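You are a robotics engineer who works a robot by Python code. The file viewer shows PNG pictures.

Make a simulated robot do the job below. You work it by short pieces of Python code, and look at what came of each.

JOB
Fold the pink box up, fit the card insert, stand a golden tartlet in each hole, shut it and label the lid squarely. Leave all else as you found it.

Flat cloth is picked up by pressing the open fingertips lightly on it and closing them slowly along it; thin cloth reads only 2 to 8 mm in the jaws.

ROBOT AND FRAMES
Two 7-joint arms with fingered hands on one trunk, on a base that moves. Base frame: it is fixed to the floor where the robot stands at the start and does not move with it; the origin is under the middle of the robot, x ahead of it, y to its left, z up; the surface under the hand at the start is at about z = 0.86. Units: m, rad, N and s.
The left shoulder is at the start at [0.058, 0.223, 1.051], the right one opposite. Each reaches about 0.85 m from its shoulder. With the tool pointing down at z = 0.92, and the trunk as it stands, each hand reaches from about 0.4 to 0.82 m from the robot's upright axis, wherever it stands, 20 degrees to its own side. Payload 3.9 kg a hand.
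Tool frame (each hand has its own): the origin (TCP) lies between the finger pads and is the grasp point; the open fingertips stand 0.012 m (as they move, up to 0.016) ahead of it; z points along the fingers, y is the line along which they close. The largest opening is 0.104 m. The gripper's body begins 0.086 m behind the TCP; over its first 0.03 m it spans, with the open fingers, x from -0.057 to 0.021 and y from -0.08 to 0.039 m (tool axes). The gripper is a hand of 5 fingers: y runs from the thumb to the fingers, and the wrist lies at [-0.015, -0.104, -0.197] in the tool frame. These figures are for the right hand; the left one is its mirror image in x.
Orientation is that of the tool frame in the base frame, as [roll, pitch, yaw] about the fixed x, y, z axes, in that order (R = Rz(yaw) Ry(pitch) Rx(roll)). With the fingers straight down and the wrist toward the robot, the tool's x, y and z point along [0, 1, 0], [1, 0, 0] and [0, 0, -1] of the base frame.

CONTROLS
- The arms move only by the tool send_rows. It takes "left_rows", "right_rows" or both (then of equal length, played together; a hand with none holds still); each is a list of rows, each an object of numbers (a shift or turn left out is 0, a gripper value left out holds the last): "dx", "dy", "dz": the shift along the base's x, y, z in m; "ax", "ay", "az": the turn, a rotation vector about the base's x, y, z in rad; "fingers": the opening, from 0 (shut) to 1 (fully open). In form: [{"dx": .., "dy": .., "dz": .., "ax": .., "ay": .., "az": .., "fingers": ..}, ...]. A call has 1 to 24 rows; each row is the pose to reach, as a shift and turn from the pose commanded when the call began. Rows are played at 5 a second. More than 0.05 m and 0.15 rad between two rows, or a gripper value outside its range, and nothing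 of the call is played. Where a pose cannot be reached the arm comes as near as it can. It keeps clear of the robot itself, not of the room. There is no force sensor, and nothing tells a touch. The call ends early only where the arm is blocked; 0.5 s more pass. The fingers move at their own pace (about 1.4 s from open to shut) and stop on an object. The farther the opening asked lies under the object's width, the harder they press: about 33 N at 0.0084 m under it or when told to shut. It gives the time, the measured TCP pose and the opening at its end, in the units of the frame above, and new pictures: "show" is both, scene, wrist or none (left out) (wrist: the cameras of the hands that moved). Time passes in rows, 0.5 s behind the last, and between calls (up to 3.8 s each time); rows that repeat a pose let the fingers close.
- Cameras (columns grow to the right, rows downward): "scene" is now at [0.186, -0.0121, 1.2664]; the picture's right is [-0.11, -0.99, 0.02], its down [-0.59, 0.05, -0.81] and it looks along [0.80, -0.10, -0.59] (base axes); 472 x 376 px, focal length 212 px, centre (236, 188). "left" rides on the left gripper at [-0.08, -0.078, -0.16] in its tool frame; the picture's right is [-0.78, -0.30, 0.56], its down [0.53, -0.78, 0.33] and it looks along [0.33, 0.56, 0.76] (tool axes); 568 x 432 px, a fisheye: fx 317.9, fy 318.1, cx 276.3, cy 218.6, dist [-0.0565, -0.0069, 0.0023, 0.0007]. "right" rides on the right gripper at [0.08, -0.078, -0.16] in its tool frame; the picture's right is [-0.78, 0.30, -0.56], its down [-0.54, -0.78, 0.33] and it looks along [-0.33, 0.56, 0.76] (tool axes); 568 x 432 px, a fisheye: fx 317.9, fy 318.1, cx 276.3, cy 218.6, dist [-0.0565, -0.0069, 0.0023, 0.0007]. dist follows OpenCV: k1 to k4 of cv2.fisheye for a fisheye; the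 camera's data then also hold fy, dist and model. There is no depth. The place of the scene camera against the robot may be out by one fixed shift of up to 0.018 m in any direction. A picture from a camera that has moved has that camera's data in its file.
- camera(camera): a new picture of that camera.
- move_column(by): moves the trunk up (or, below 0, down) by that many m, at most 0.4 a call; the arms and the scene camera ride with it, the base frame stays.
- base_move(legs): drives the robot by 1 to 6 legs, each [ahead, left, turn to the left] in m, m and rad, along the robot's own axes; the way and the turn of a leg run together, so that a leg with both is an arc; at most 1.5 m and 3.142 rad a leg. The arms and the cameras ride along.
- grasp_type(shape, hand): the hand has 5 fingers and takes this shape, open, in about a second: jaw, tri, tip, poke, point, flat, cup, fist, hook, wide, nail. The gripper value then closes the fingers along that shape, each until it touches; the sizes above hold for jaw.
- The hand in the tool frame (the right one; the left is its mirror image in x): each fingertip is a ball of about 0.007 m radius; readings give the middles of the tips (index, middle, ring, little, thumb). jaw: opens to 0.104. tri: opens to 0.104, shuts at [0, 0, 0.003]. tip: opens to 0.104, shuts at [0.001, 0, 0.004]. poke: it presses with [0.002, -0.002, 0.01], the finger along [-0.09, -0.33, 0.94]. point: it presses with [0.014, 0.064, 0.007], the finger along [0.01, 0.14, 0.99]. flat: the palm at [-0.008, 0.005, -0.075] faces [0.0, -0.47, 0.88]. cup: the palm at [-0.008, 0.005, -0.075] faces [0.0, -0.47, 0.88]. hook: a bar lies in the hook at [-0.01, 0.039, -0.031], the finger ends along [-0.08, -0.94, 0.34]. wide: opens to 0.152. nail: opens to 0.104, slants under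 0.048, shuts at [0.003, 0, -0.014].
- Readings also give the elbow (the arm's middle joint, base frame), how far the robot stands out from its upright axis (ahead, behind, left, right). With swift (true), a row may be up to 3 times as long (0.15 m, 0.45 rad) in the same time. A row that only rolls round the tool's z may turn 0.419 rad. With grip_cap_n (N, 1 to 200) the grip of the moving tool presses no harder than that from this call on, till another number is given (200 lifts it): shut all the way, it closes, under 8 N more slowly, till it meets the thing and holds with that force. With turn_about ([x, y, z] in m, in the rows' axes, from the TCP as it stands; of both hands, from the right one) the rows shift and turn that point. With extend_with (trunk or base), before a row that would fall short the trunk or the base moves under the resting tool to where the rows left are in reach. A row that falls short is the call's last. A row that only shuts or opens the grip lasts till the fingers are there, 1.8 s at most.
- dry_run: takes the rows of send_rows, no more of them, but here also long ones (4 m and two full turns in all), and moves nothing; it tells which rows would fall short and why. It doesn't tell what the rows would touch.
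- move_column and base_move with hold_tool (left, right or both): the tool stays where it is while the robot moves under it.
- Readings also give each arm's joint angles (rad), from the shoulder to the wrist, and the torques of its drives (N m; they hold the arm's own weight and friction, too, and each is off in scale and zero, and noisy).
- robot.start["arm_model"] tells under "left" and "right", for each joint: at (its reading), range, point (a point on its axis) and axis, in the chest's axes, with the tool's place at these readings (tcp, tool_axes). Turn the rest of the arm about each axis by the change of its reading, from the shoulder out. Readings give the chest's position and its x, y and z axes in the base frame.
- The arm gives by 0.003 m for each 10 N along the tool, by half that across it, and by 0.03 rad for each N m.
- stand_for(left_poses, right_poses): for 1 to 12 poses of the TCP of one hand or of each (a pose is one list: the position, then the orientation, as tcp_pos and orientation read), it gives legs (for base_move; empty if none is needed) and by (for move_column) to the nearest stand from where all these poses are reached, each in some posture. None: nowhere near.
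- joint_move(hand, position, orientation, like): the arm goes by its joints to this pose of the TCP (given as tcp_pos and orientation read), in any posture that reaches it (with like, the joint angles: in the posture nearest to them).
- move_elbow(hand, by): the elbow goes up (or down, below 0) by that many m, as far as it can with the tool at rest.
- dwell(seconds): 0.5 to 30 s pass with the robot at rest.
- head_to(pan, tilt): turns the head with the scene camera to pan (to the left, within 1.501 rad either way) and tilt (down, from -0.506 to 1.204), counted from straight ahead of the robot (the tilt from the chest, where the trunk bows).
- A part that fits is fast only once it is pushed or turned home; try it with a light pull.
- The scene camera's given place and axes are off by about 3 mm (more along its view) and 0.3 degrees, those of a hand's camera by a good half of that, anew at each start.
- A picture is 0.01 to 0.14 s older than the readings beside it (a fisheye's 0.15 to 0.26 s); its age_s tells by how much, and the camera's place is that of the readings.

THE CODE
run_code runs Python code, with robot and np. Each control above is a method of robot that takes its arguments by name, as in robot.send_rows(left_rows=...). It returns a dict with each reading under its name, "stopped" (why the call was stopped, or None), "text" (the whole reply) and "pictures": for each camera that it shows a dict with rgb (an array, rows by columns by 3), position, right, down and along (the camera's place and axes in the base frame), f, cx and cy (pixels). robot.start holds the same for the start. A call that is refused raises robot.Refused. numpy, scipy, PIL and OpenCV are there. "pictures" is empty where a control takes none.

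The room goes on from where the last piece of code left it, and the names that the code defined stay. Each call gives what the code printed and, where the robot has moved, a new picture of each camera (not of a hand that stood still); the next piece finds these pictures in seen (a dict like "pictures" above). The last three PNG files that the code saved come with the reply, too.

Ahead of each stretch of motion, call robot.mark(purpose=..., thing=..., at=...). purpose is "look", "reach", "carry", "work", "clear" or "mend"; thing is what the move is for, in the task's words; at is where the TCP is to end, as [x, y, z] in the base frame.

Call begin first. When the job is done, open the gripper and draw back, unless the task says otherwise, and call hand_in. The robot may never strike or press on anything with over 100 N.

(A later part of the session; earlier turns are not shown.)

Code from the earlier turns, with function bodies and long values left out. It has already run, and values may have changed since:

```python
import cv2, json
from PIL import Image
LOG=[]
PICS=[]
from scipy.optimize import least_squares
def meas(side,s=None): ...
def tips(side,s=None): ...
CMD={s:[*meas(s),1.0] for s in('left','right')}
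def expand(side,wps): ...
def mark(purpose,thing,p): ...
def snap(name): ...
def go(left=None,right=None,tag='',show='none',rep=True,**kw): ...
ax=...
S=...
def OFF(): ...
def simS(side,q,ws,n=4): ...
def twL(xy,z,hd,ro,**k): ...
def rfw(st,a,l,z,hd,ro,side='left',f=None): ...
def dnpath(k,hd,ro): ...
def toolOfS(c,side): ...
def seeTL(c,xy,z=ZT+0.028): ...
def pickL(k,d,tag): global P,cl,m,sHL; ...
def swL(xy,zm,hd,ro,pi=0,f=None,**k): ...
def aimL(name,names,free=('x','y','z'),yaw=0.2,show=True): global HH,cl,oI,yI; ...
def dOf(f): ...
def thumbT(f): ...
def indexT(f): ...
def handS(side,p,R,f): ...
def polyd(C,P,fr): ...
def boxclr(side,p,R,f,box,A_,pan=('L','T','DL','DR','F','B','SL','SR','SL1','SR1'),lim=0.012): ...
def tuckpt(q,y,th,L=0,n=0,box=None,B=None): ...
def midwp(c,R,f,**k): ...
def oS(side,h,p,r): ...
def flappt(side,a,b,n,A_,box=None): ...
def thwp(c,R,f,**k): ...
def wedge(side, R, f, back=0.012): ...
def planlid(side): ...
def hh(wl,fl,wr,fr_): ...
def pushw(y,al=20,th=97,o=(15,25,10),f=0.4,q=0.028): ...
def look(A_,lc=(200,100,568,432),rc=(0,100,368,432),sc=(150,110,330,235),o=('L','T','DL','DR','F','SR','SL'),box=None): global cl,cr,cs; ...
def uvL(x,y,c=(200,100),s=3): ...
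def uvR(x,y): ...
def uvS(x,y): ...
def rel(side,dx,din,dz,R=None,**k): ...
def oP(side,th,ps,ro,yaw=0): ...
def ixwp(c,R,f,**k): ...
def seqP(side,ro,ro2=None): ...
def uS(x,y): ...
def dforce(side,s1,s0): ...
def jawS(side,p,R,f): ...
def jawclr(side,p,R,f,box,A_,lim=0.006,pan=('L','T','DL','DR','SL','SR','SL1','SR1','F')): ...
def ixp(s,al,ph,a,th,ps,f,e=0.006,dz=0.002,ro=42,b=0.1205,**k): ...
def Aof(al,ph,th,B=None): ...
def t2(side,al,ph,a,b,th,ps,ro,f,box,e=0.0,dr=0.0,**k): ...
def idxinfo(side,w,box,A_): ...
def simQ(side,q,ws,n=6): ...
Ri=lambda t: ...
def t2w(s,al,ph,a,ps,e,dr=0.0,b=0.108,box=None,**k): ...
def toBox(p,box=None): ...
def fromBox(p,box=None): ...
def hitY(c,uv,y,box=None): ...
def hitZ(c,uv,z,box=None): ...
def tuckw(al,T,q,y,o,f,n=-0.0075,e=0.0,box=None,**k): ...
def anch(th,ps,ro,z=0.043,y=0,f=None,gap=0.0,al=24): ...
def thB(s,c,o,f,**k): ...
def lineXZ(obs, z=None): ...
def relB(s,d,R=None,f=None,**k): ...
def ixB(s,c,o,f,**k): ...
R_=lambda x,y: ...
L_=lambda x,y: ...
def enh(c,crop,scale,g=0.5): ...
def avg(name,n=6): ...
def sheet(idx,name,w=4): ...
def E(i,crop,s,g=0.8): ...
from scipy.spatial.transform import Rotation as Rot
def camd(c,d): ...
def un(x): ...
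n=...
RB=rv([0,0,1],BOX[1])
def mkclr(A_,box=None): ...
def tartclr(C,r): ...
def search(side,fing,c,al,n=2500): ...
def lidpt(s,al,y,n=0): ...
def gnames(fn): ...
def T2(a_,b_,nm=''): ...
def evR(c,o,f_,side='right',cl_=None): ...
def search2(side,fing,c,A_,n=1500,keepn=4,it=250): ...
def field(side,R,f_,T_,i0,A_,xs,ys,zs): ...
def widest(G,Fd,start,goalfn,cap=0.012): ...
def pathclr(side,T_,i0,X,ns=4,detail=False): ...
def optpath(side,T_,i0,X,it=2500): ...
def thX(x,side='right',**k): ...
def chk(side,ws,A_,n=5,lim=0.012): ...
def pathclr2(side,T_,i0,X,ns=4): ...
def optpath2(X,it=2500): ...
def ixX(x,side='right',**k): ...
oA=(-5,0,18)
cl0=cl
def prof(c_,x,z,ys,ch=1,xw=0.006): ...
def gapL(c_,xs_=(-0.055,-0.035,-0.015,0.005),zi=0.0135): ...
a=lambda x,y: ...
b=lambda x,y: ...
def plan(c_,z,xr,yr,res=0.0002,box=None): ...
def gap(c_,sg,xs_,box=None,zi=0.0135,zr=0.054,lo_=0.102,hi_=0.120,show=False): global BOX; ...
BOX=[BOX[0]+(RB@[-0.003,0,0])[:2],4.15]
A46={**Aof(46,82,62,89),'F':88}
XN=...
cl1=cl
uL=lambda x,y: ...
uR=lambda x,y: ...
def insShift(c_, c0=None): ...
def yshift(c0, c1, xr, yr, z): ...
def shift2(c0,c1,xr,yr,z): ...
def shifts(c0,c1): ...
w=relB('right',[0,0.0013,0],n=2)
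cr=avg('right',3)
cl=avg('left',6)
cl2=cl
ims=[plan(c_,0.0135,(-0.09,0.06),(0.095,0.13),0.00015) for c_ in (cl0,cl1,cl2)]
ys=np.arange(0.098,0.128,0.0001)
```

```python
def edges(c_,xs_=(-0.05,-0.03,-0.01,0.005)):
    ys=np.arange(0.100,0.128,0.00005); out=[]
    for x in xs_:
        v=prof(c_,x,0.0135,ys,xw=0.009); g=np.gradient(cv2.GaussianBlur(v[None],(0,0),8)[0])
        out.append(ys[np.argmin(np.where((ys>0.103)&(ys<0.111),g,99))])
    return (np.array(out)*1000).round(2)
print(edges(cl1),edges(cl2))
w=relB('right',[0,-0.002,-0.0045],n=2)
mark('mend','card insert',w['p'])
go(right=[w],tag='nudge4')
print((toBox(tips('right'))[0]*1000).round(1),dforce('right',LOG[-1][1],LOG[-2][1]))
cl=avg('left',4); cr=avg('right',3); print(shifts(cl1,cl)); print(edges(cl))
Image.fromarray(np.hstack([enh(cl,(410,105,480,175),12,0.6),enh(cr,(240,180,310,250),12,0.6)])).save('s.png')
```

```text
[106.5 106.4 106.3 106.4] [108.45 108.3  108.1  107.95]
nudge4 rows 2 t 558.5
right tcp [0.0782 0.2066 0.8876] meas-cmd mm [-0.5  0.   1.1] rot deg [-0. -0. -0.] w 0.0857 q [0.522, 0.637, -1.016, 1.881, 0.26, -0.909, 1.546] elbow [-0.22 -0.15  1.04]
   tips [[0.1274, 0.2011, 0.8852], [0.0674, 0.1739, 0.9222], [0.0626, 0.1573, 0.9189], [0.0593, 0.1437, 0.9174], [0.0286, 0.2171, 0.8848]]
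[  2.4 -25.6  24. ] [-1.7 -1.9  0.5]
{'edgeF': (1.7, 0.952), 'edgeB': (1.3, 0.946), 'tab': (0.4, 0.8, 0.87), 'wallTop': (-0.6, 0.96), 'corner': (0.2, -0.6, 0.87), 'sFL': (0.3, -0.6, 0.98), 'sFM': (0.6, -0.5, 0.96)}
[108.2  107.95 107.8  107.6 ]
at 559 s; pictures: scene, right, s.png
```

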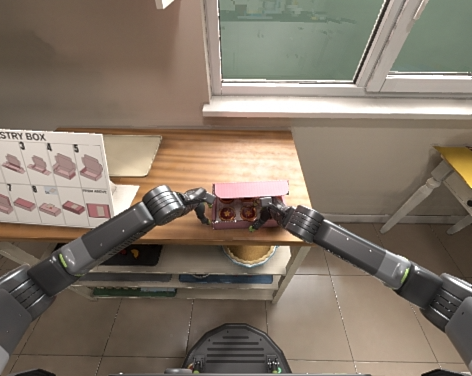

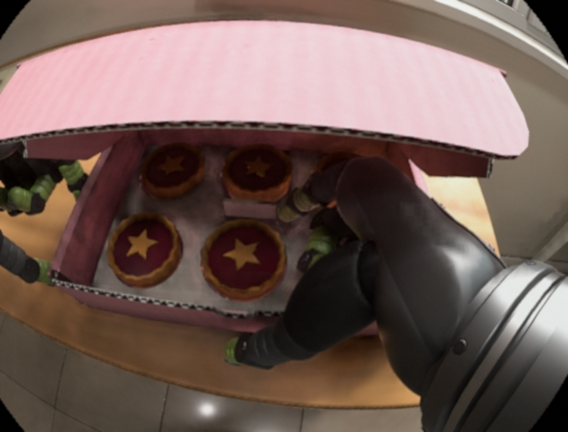

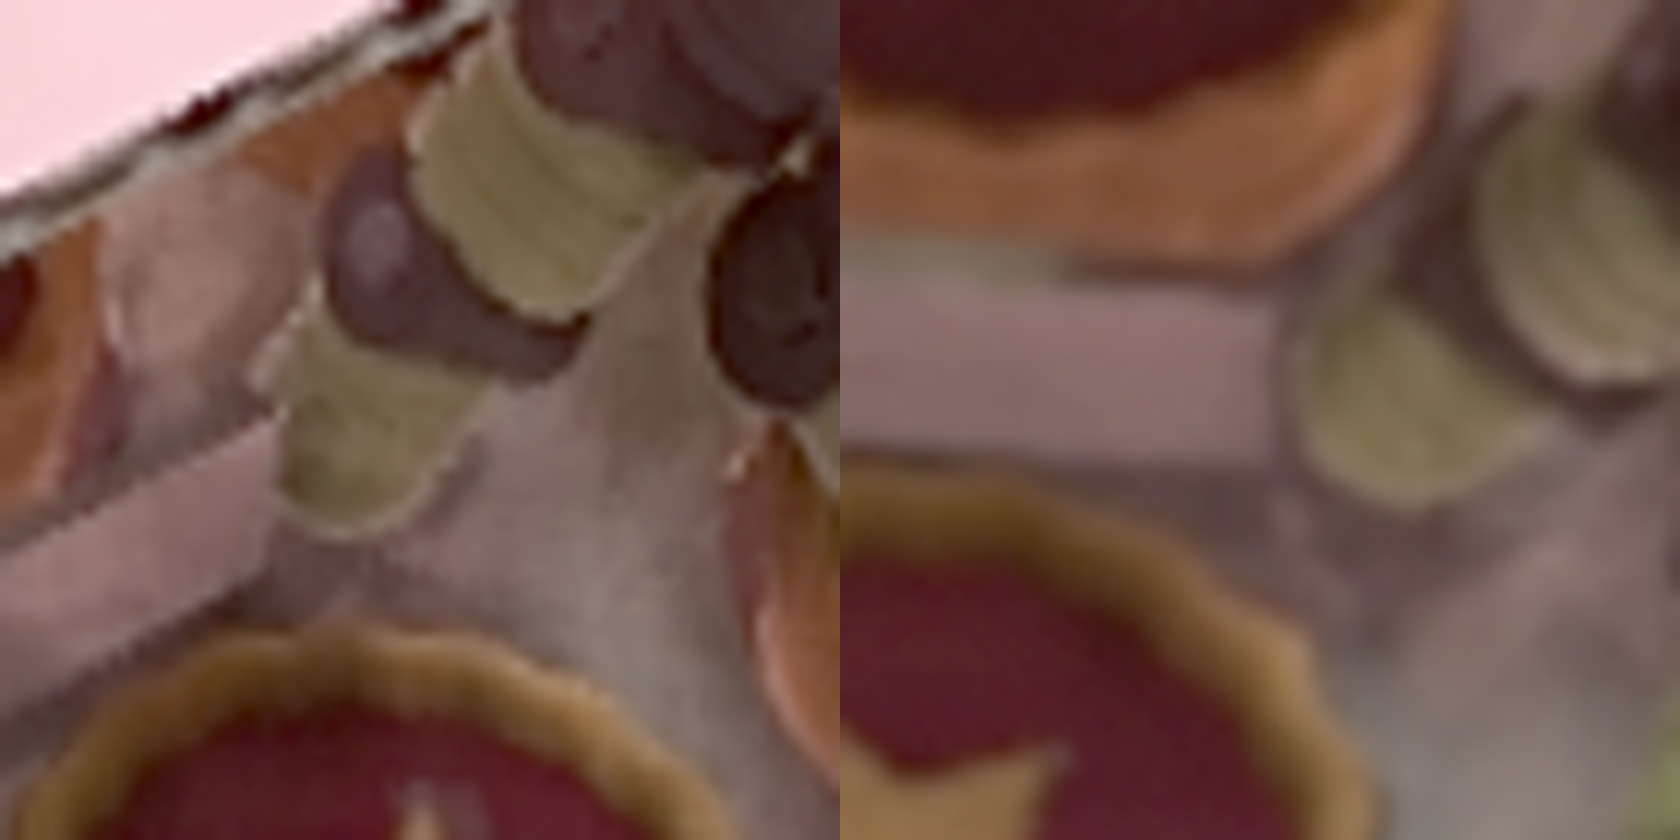

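```python
w=relB('right',[0,-0.0015,-0.0005],n=2)
go(right=[w],tag='nudge5')
print((toBox(tips('right'))[0]*1000).round(1))
cl=avg('left',4); print(shifts(cl1,cl)); print(edges(cl))
ims=[plan(c_,0.0135,(-0.09,0.06),(0.095,0.13),0.00015) for c_ in (cl1,cl2,cl)]
Image.fromarray(np.hstack(ims)).save('s.png')
```

```text
nudge5 rows 2 t 559.4
right tcp [0.079  0.2041 0.8883] meas-cmd mm [ 0.2 -1.   2.3] rot deg [-0.  -0.4 -0. ] w 0.0858 q [0.522, 0.639, -1.016, 1.88, 0.262, -0.904, 1.543] elbow [-0.22 -0.15  1.05]
   tips [[0.1289, 0.1974, 0.8854], [0.068, 0.1714, 0.9228], [0.0632, 0.1548, 0.9195], [0.06, 0.1412, 0.918], [0.0295, 0.2146, 0.8852]]
[  3.6 -29.4  24.2]
{'edgeF': (1.6, 0.956), 'edgeB': (1.3, 0.949), 'tab': (0.7, 2.0, 0.86), 'wallTop': (-0.6, 0.96), 'corner': (0.3, -0.6, 0.87), 'sFL': (0.4, -0.6, 0.98), 'sFM': (0.7, -0.4, 0.95)}
[108.15 107.9  107.7  107.6 ]
at 559 s; pictures: scene, s.png
```

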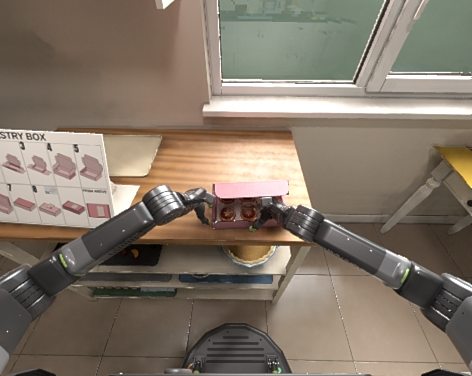

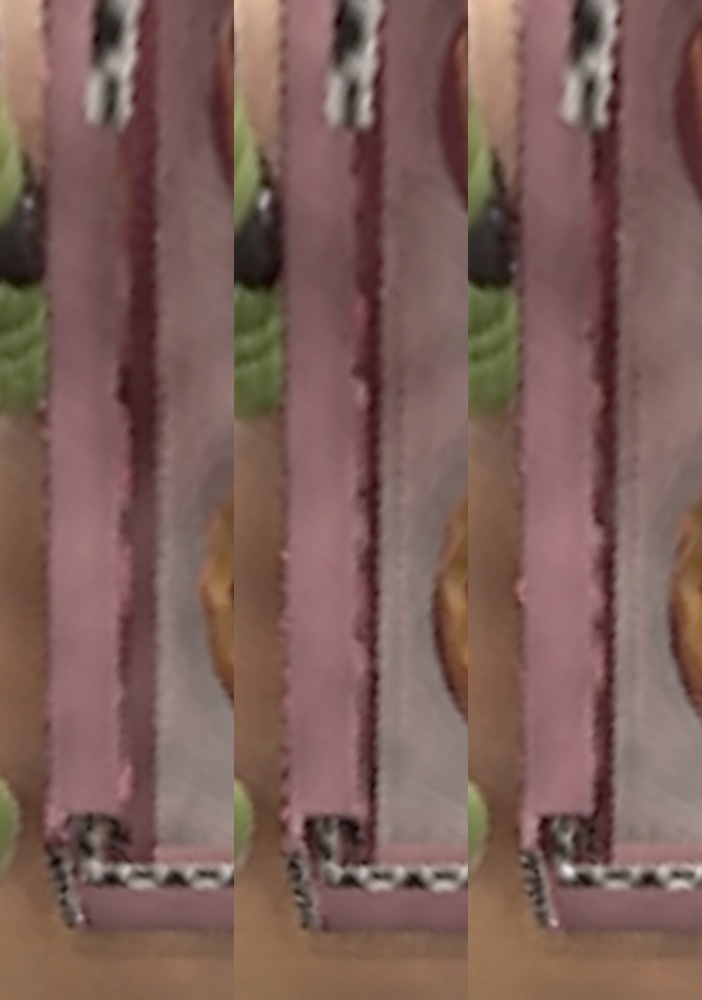

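```python
cr=avg('right',4); cs=snap('scene')
Image.fromarray(np.hstack([enh(cl,(410,105,480,175),12,0.6),enh(cr,(240,180,310,250),12,0.6)])).save('s.png')
Image.fromarray(enh(cl,(420,40,568,260),5,0.6)).save('l.png')
pm,Rm=meas('right')[:2]
print((toBox(tips('right'))*1000).round(1))
Cc,rr=handS('right',pm,Rm,0.83); print(boxclr('right',pm,Rm,0.83,BOX,A46,pan=('L','T','DL','DR','F','SR','SR1','SR2')),(tartclr(Cc,rr)*1000).round(0))
print(dforce('right',LOG[-1][1],LOG[-3][1]))
```

```text
[[  3.6 -29.4  24.2]
 [-59.  -50.9  61.6]
 [-65.  -67.1  58.3]
 [-69.3 -80.5  56.8]
 [-94.3  -5.1  24. ]]
{'curl-DR': 11.3, 'th-F': 7.0, 'curl-F': 11.6, 'curl-SR1': 6.0, 'curl-SR2': 6.0} [ 13.  16.  22.  25.  29.  43.  64.  26.  32.  38.  44.  49.  55.  63.  14.  18.  18.  35.   8.  13.  13.  29.  10.  15.  27.  45.  73. 173.  61.  48.  93.
 148.]
[-2.1 -3.1 -0.5]
at 559 s; pictures: s.png, l.png
```

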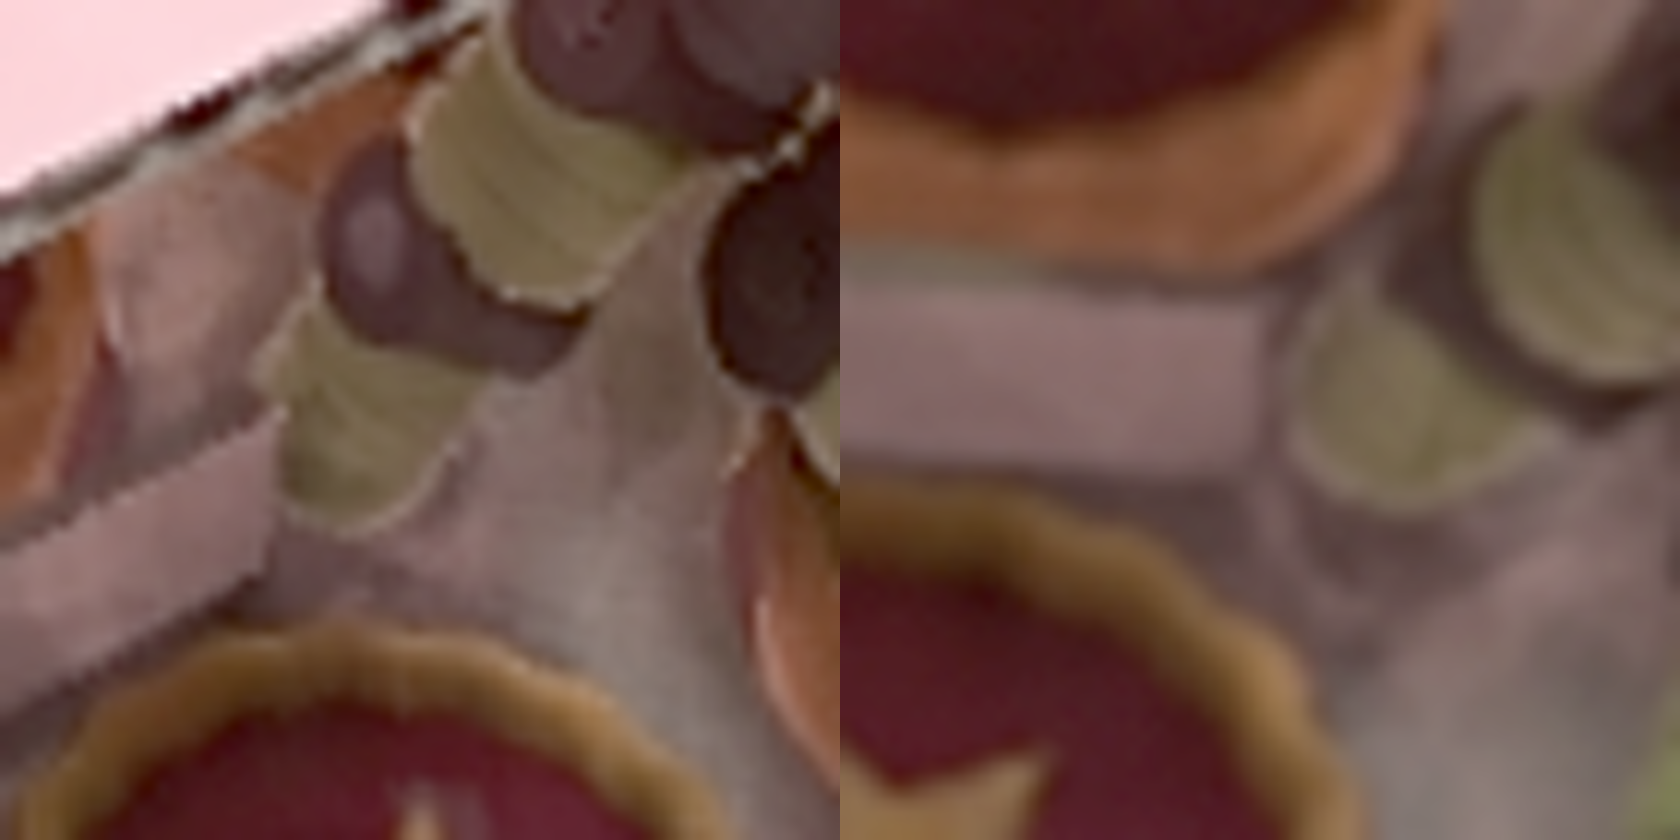

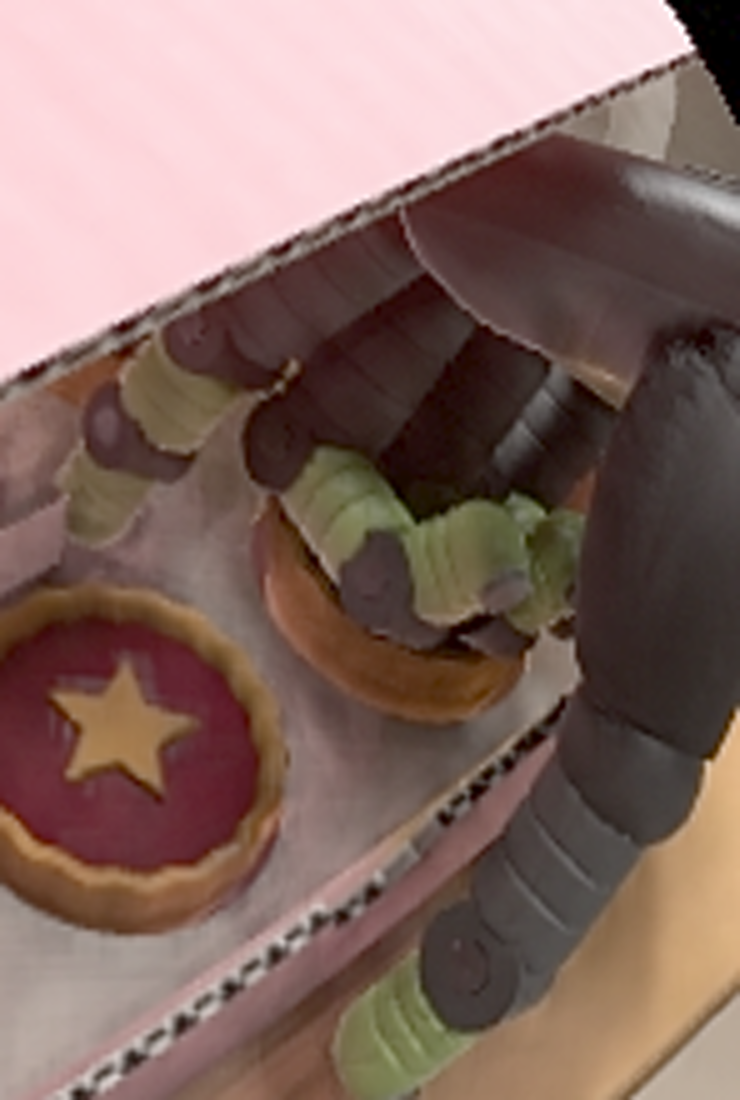

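```python
w=relB('right',[0,-0.0013,0],n=2)
go(right=[w],tag='nudge6')
cl=avg('left',4); cr=avg('right',3); print(shifts(cl1,cl)); print(edges(cl))
Image.fromarray(np.hstack([enh(cl,(410,105,480,175),12,0.6),enh(cr,(240,180,310,250),12,0.6)])).save('s.png')
```

```text
nudge6 rows 2 t 560.3
right tcp [0.0784 0.2035 0.8876] meas-cmd mm [-0.4 -0.2  1.6] rot deg [-0.2 -0.2 -0.1] w 0.0876 q [0.522, 0.642, -1.014, 1.881, 0.265, -0.906, 1.543] elbow [-0.22 -0.14  1.04]
   tips [[0.1291, 0.197, 0.8846], [0.0675, 0.171, 0.9223], [0.0627, 0.1544, 0.919], [0.0594, 0.1408, 0.9176], [0.0289, 0.2141, 0.8847]]
{'edgeF': (1.1, 0.933), 'edgeB': (0.9, 0.965), 'tab': (0.7, 1.7, 0.91), 'wallTop': (-0.7, 0.967), 'corner': (0.2, -0.8, 0.88), 'sFL': (0.3, -0.6, 0.98), 'sFM': (0.6, -0.4, 0.95)}
[107.55 107.45 107.3  107.15]
at 560 s; pictures: scene, s.png
```

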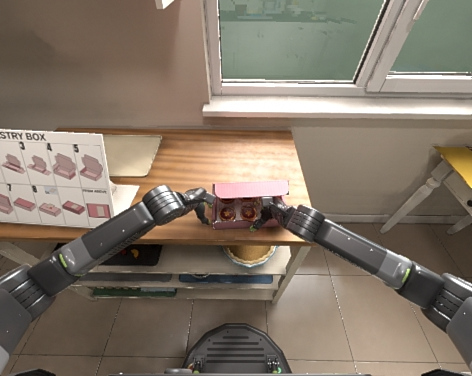

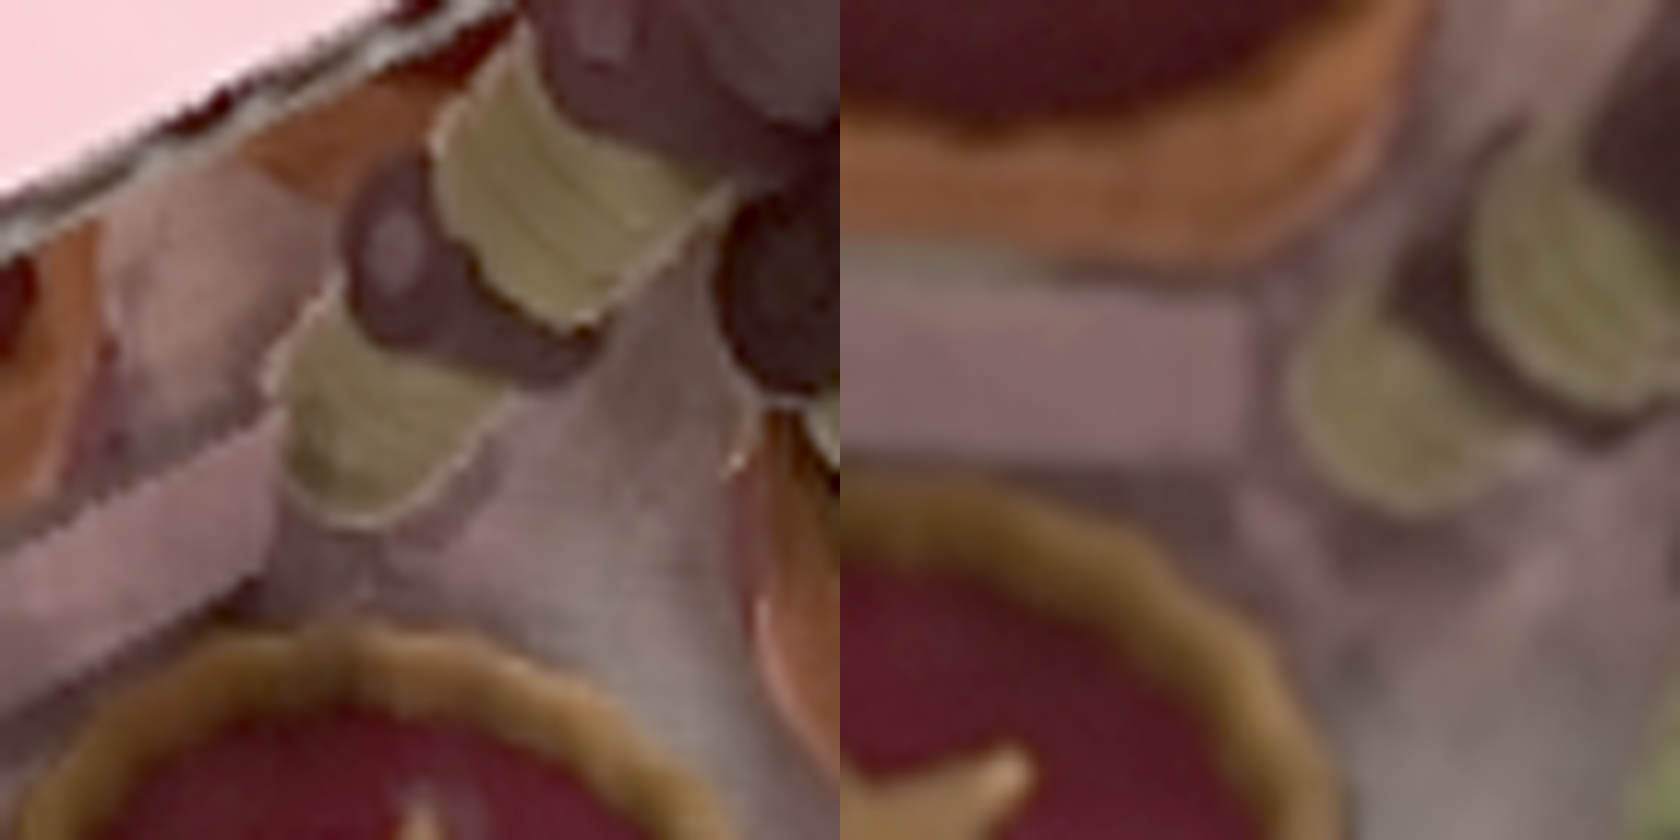

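```python
w=relB('right',[0,0,0.007],n=3)
go(right=[w],tag='nudgeUp')
cl=avg('left',6); cr=avg('right',3); print(shifts(cl1,cl)); print(edges(dict(cl1,rgb=cl['rgb'])))
ims=[plan(dict(cl1,rgb=c_['rgb']),0.0135,(-0.09,0.06),(0.095,0.13),0.00015) for c_ in (cl1,cl2,cl)]
Image.fromarray(np.hstack(ims)).save('s.png')
```

```text
nudgeUp rows 3 t 561.4
right tcp [0.0791 0.2036 0.8923] meas-cmd mm [ 0.2 -0.2 -0.7] rot deg [-0.1 -0.  -0.1] w 0.0841 q [0.531, 0.644, -1.011, 1.895, 0.278, -0.923, 1.541] elbow [-0.22 -0.15  1.05]
   tips [[0.1281, 0.1968, 0.8893], [0.0683, 0.171, 0.9269], [0.0634, 0.1544, 0.9237], [0.0601, 0.1408, 0.9223], [0.0295, 0.2141, 0.8895]]
{'edgeF': (1.3, 0.959), 'edgeB': (1.1, 0.967), 'tab': (0.5, 1.2, 0.92), 'wallTop': (-0.5, 0.947), 'corner': (0.1, -0.6, 0.88), 'sFL': (0.3, -0.4, 0.98), 'sFM': (0.6, -0.4, 0.95)}
[107.85 107.7  107.55 107.5 ]
at 561 s; pictures: scene, right, s.png
```

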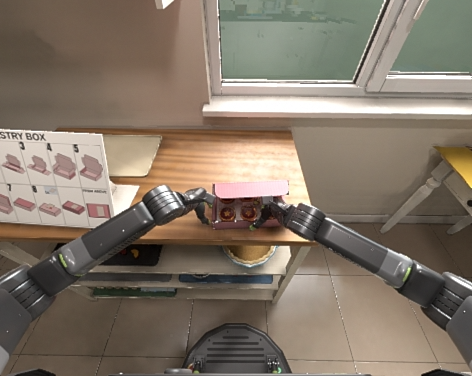

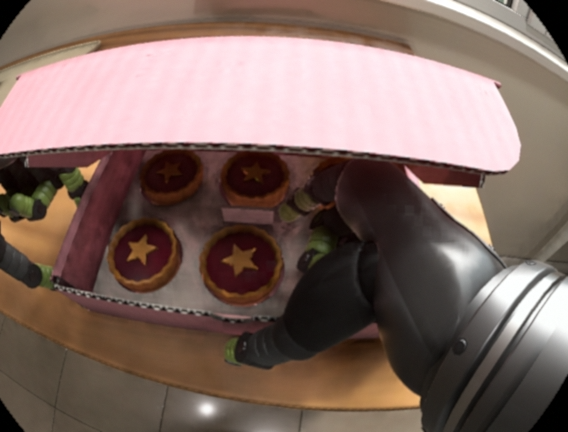

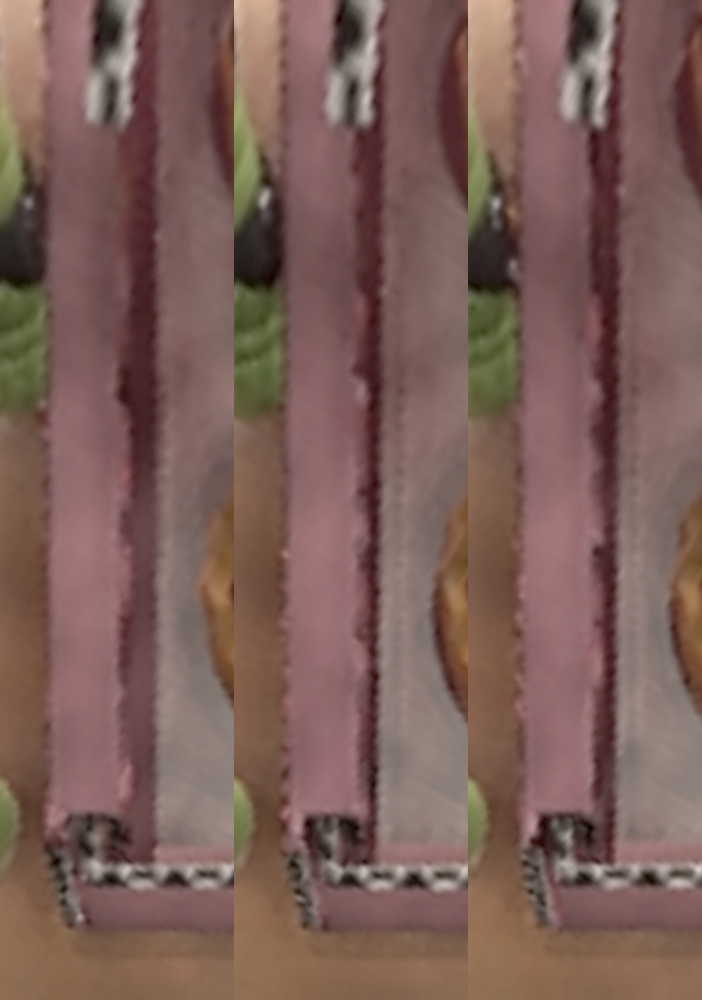

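```python
ws=[relB('right',[0,0,-0.0085],n=2),relB('right',[0,-0.0025,-0.0085],n=3)]
mark('mend','card insert',ws[-1]['p'])
go(right=ws,tag='nudge7')
cl=avg('left',4); cr=avg('right',3); print(shifts(cl1,cl)); print(edges(dict(cl1,rgb=cl['rgb'])))
Image.fromarray(np.hstack([enh(cl,(410,105,480,175),12,0.6),enh(cr,(240,180,310,250),12,0.6)])).save('s.png')
```

```text
nudge7 rows 5 t 562.9
right tcp [0.0794 0.2032 0.886 ] meas-cmd mm [0.4 2.  1.5] rot deg [-0.  -0.5 -0.1] w 0.0879 q [0.517, 0.646, -1.009, 1.88, 0.264, -0.895, 1.539] elbow [-0.22 -0.15  1.04]
   tips [[0.1291, 0.1982, 0.8828], [0.0683, 0.1706, 0.9205], [0.0635, 0.154, 0.9172], [0.0602, 0.1403, 0.9157], [0.0299, 0.2138, 0.8829]]
{'edgeF': (1.0, 0.955), 'edgeB': (0.8, 0.968), 'tab': (1.3, 2.0, 0.86), 'wallTop': (-0.7, 0.974), 'corner': (0.5, -0.8, 0.87), 'sFL': (0.7, -0.7, 0.98), 'sFM': (1.0, -0.7, 0.96)}
[107.5  107.45 107.3  107.2 ]
at 563 s; pictures: scene, right, s.png
```

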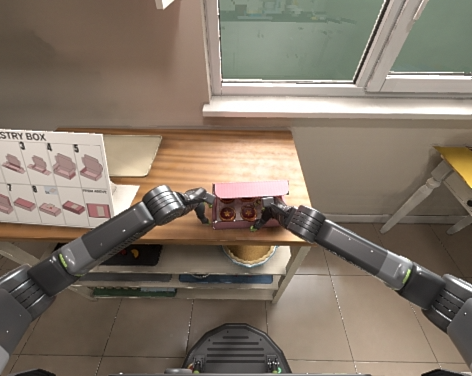

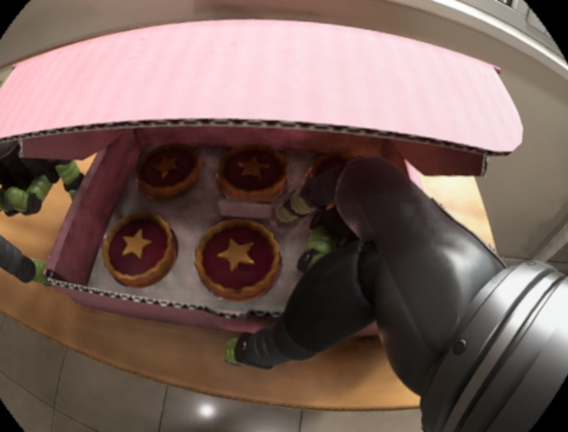

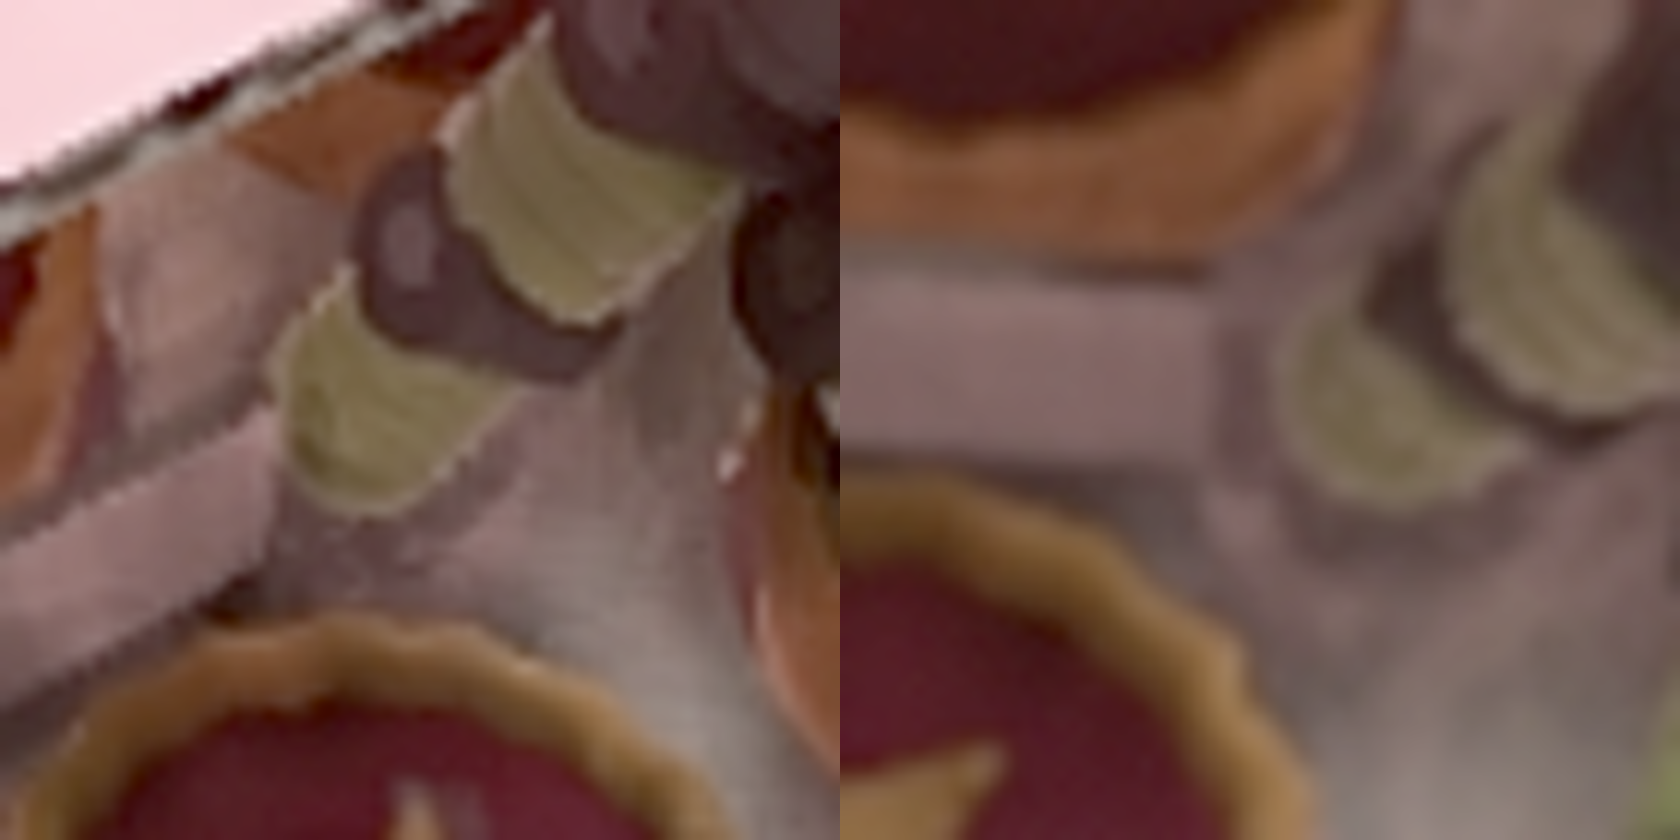

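```python
go(right=[relB('right',[0,-0.002,0.0005],n=2)],tag='nudge8')
cl=avg('left',4); cr=avg('right',3); print(shifts(cl1,cl)); print(edges(dict(cl1,rgb=cl['rgb'])))
Image.fromarray(np.hstack([enh(cl,(410,105,480,175),12,0.6),enh(cr,(240,180,310,250),12,0.6)])).save('s.png')
```

```text
nudge8 rows 2 t 563.7
right tcp [0.0795 0.1998 0.8871] meas-cmd mm [0.3 0.5 2.1] rot deg [-0.  -0.5 -0. ] w 0.0853 q [0.515, 0.653, -1.007, 1.881, 0.267, -0.89, 1.536] elbow [-0.22 -0.15  1.05]
   tips [[0.1309, 0.1935, 0.8842], [0.0685, 0.1671, 0.9216], [0.0637, 0.1505, 0.9183], [0.0604, 0.1369, 0.9168], [0.03, 0.2102, 0.884]]
{'edgeF': (0.6, 0.951), 'edgeB': (0.4, 0.956), 'tab': (0.8, 1.9, 0.91), 'wallTop': (-0.9, 0.941), 'corner': (0.3, -0.9, 0.9), 'sFL': (0.3, -0.8, 0.97), 'sFM': (0.7, -0.7, 0.96)}
[107.1  107.   106.85 106.8 ]
at 564 s; pictures: scene, s.png
```

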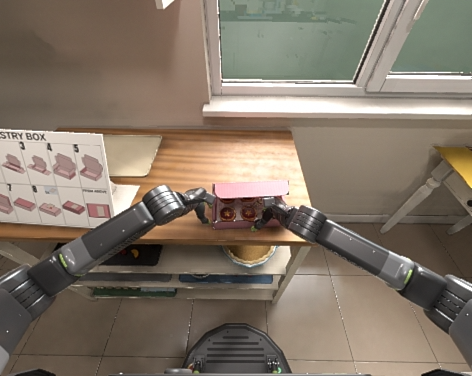

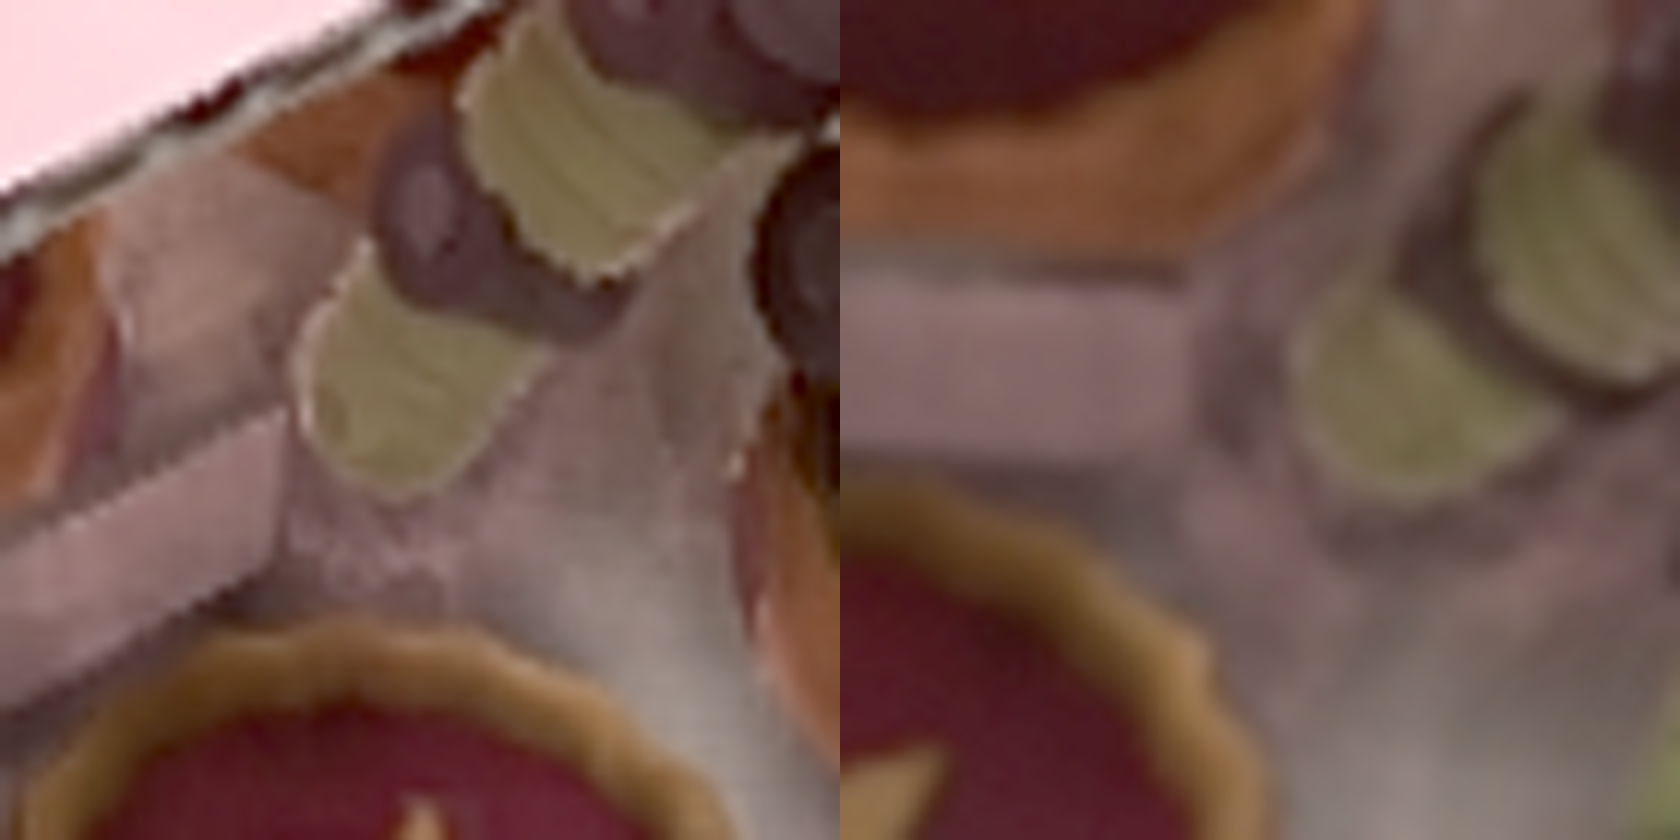

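```python
def oInv(side,R):
    M=RB.T@R
    so=least_squares(lambda x:Rot.from_matrix(oP(side,*x)@M.T).as_rotvec(),[0,0,30]); return so.x.round(1)
Bold=[np.array([0.1230,0.2290]),4.1]
for i in range(206,214):
    st=LOG[i][1]; s0=S.copy(); S.update(st)
    for s in('left','right'):
        p_,R_=meas(s)[:2]; t=toBox(tips(s),Bold)
        print(LOG[i][0],s,'ix',(t[0]*1000).round(0),'th',(t[4]*1000).round(0),oInv(s,R_),'w',round(st[s+'_opening'],3) if s+'_opening' in st else '',np.round(st[s+'_joint angles'],2))
    S.clear(); S.update(s0)
print(S.keys()); print(BOX)
ims=[cv2.resize(PICS[i][2]['rgb'][60:400,150:500],None,fx=1.4,fy=1.4) for i in (389,392,395,397,399)]
Image.fromarray(np.vstack([np.hstack(ims[:3]),np.hstack(ims[3:]+[ims[0]*0])])).save('s.png')
```

```text
T2fold left ix [ 88.  79. 165.] th [ 51. 109. 160.] [-36.2  -8.1  44. ] w  [ 1.18  0.58 -1.23  1.18  2.   -0.84 -0.14]
T2fold right ix [ 87. -74. 167.] th [  50. -104.  162.] [-36.   -7.9  46. ] w  [ 1.31  0.57 -1.44  0.9   2.42 -1.03 -0.52]
swing left ix [-4. 79. 97.] th [-34. 110.  71.] [-36.  -42.4  44.3] w  [ 0.83  0.83 -1.31  1.73  1.55 -0.12 -0.28]
swing right ix [ -5. -77.  98.] th [ -35. -106.   72.] [-35.7 -42.   45.9] w  [ 0.79  0.9  -1.17  1.55  2.46 -0.47 -1.21]
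toTuckFace left ix [-51. -34. 127.] th [-99.   3. 111.] [-36.  -21.2  34.2] w  [ 0.72  0.49 -1.03  1.91  0.7  -0.84  0.64]
toTuckFace right ix [ -5. -93.  96.] th [ -34. -121.   71.] [-35.9 -42.3  46.5] w  [ 0.77  0.92 -1.13  1.52  2.48 -0.53 -1.24]
anchor left ix [-50. -34. 128.] th [-95.   3. 111.] [-36.  -21.4  34.3] w  [ 0.72  0.49 -1.03  1.92  0.7  -0.84  0.64]
anchor right ix [130.  22.  49.] th [89. -1. 42.] [-27.8 -11.8  34. ] w  [ 1.2   0.34 -1.59  0.86  2.26 -0.51 -0.49]
tuckIn left ix [-31. -37. 114.] th [-79.  -1.  91.] [-36.1 -29.9  34.2] w  [ 0.67  0.48 -1.04  1.86  0.55 -0.71  0.59]
tuckIn right ix [126.  29.  52.] th [87.  8. 45.] [-27.8 -11.8  34. ] w  [ 1.21  0.35 -1.6   0.89  2.25 -0.5  -0.46]
lower1 left ix [-33. -36. 100.] th [-75.   1.  76.] [-36.  -30.1  34.4] w  [ 0.65  0.47 -1.05  1.84  0.53 -0.68  0.58]
lower1 right ix [128.  29.  53.] th [88.  8. 45.] [-27.8 -11.9  34. ] w  [ 1.21  0.35 -1.6   0.89  2.25 -0.49 -0.46]
lower2 left ix [-36. -37.  84.] th [-79.  -0.  59.] [-35.9 -30.2  34.3] w  [ 0.62  0.47 -1.05  1.83  0.5  -0.65  0.57]
lower2 right ix [128.  29.  53.] th [87.  7. 45.] [-27.8 -11.9  34. ] w  [ 1.21  0.35 -1.6   0.89  2.25 -0.49 -0.46]
pressLid left ix [-45. -39.  74.] th [-98. -12.  70.] [-24.7  -4.2  31.3] w  [ 0.64  0.38 -0.97  1.78  0.65 -0.96  0.83]
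pressLid right ix [  84. -131.  124.] th [  45. -155.  107.] [-30.2 -24.9  37.8] w  [ 1.09  0.81 -1.32  1.22  2.34 -0.63 -0.8 ]
dict_keys(['stopped', 'text', 't', 'left_tcp_pos', 'left_orientation', 'left_width', 'left_shape', 'left_fingertips', 'left_joint angles', 'left_joint torques', 'left_elbow', 'right_tcp_pos', 'right_orientation', 'right_width', 'right_shape', 'right_fingertips', 'right_joint angles', 'right_joint torques', 'right_elbow', "right joints allow a turn about the tool's z of", 'trunk travel left (down, up)', 'robot x, y, heading', 'stands out', 'chest position', 'chest axes', 'head pan, tilt', 'pictures'])
[array([0.1232, 0.2265]), 4.15]
at 564 s; pictures: s.png
```

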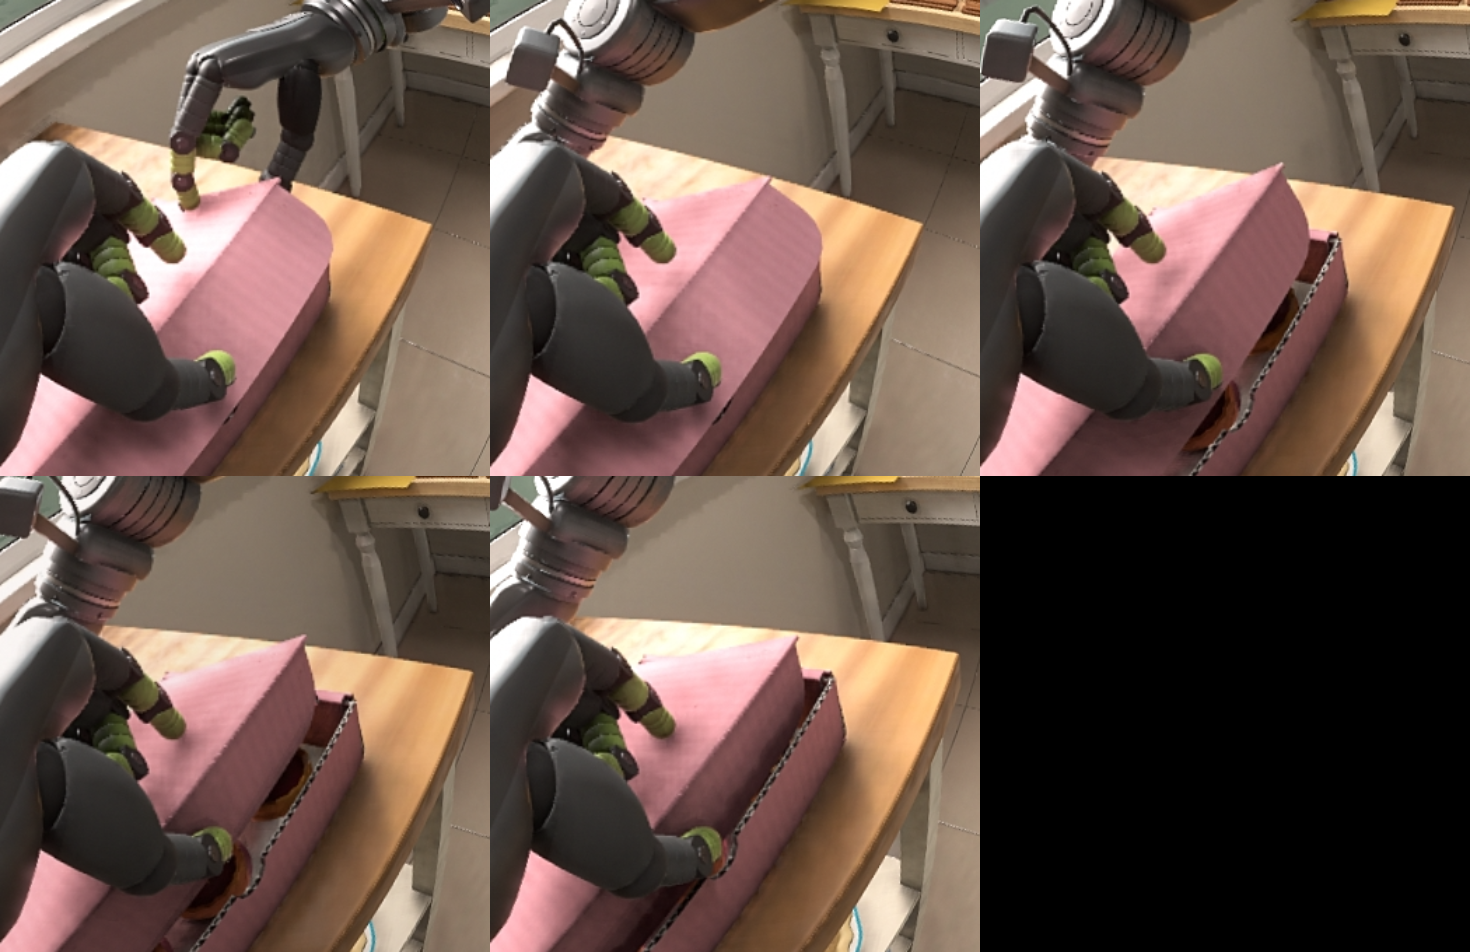

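```python
Xc=np.r_[toBox(CMD['right'][0]+CMD['right'][1]@indexT(0.83)),-14,0,34,.83]; print(Xc.round(4))
oAn=(-28,-12,34)
wrX=[relB('right',[0,-0.0025,0],n=1),ixX([0.0,-0.040,0.034,-14,1,34,.83],n=1),ixX(XN[2],n=2),ixX(XN[1],n=2),ixX([-0.08,-0.11,0.088,-20,14,37,.83],n=2)]
wrA=[ixB('right',[-0.05,-0.17,0.10],(0,5,36),0.6),thB('right',[0.07,-0.17,0.10],(-22,-10,35),0.35),thB('right',[0.105,-0.08,0.075],oAn,0.31),thB('right',[0.100,0.0,0.045],oAn,0.31),thB('right',[0.0885,0.003,0.043],oAn,0.31,n=2)]
qR=np.array(S['right_joint angles']); qL=np.array(S['left_joint angles'])
print(simQ('right',qR,wrX+wrA)); print(chk('right',wrX+wrA,A46))
def lidpose(al,s_,ps,f_=0.47,n_=0.008,**k): return ixB('left',lidpt(s_,al,-0.035,n=n_),(-36,ps,34),f_,**k)
wlA=[ixB('left',[-0.008,0.148,0.05],oA,0.45,n=2),ixB('left',[-0.015,0.15,0.15],(-15,0,26),0.47,n=5),ixB('left',[-0.018,0.11,0.195],(-25,0,30),0.47,n=3),ixB('left',[-0.012,-0.03,0.190],(-36,0,34),0.47,n=8),lidpose(50,0.144,1,n=3)]
print(simQ('left',qL,wlA+[lidpose(36,0.144,-10),lidpose(26,0.144,-21)])); print(chk('left',wlA,A46))
sl,sr=expand('left',wlA),expand('right',wrX+wrA); print(len(sl),len(sr))
n=max(len(sl),len(sr)); sl+=[sl[-1]]*(n-len(sl)); sr+=[sr[-1]]*(n-len(sr))
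print([hh(dict(p=a_[0],R=a_[1]),a_[2],dict(p=b_[0],R=b_[1]),b_[2]) for a_,b_ in zip(sl,sr)])
for al,ps,T_ in((46,0,62),(36,-10,62),(26,-21,62)):
    w=lidpose(al,0.144,ps); print(al,boxclr('left',w['p'],w['R'],0.47,BOX,Aof(al,82,T_,89)),(toBox(w['p']+w['R']@thumbT(0.47))*1000).round(0),hh(w,0.47,wrA[-1],0.31))
```

```text
[  0.003   -0.0338   0.0205 -14.       0.      34.       0.83  ]
Traceback (most recent call last):
  File "code389", line 6, in <module>
    print(simQ('right',qR,wrX+wrA)); print(chk('right',wrX+wrA,A46))
          ~~~~^^^^^^^^^^^^^^^^^^^^
  File "code319", line 5, in simQ
    q2,e,m,pts=ik(side,*interp(cur,(w['p'],w['R']),t),q); dq=max(dq,np.abs(q2-q).max()); q=q2; mm=min(mm,m-10*e*(e>0.002)); m6=min(m6,abs(q[5]))
                        ~~~~~~^^^^^^^^^^^^^^^^^^^^^^^
  File "code8", line 40, in interp
    return a[0]+(b[0]-a[0])*t, Rot.from_rotvec(Rot.from_matrix(b[1]@a[1].T).as_rotvec()*t).as_matrix()@a[1]
                                                               ~~~~^~~~~~~
ValueError: matmul: Input operand 0 does not have enough dimensions (has 0, gufunc core with signature (n?,k),(k,m?)->(n?,m?) requires 1)
at 564 s; pictures: none, as the robot has not moved
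```

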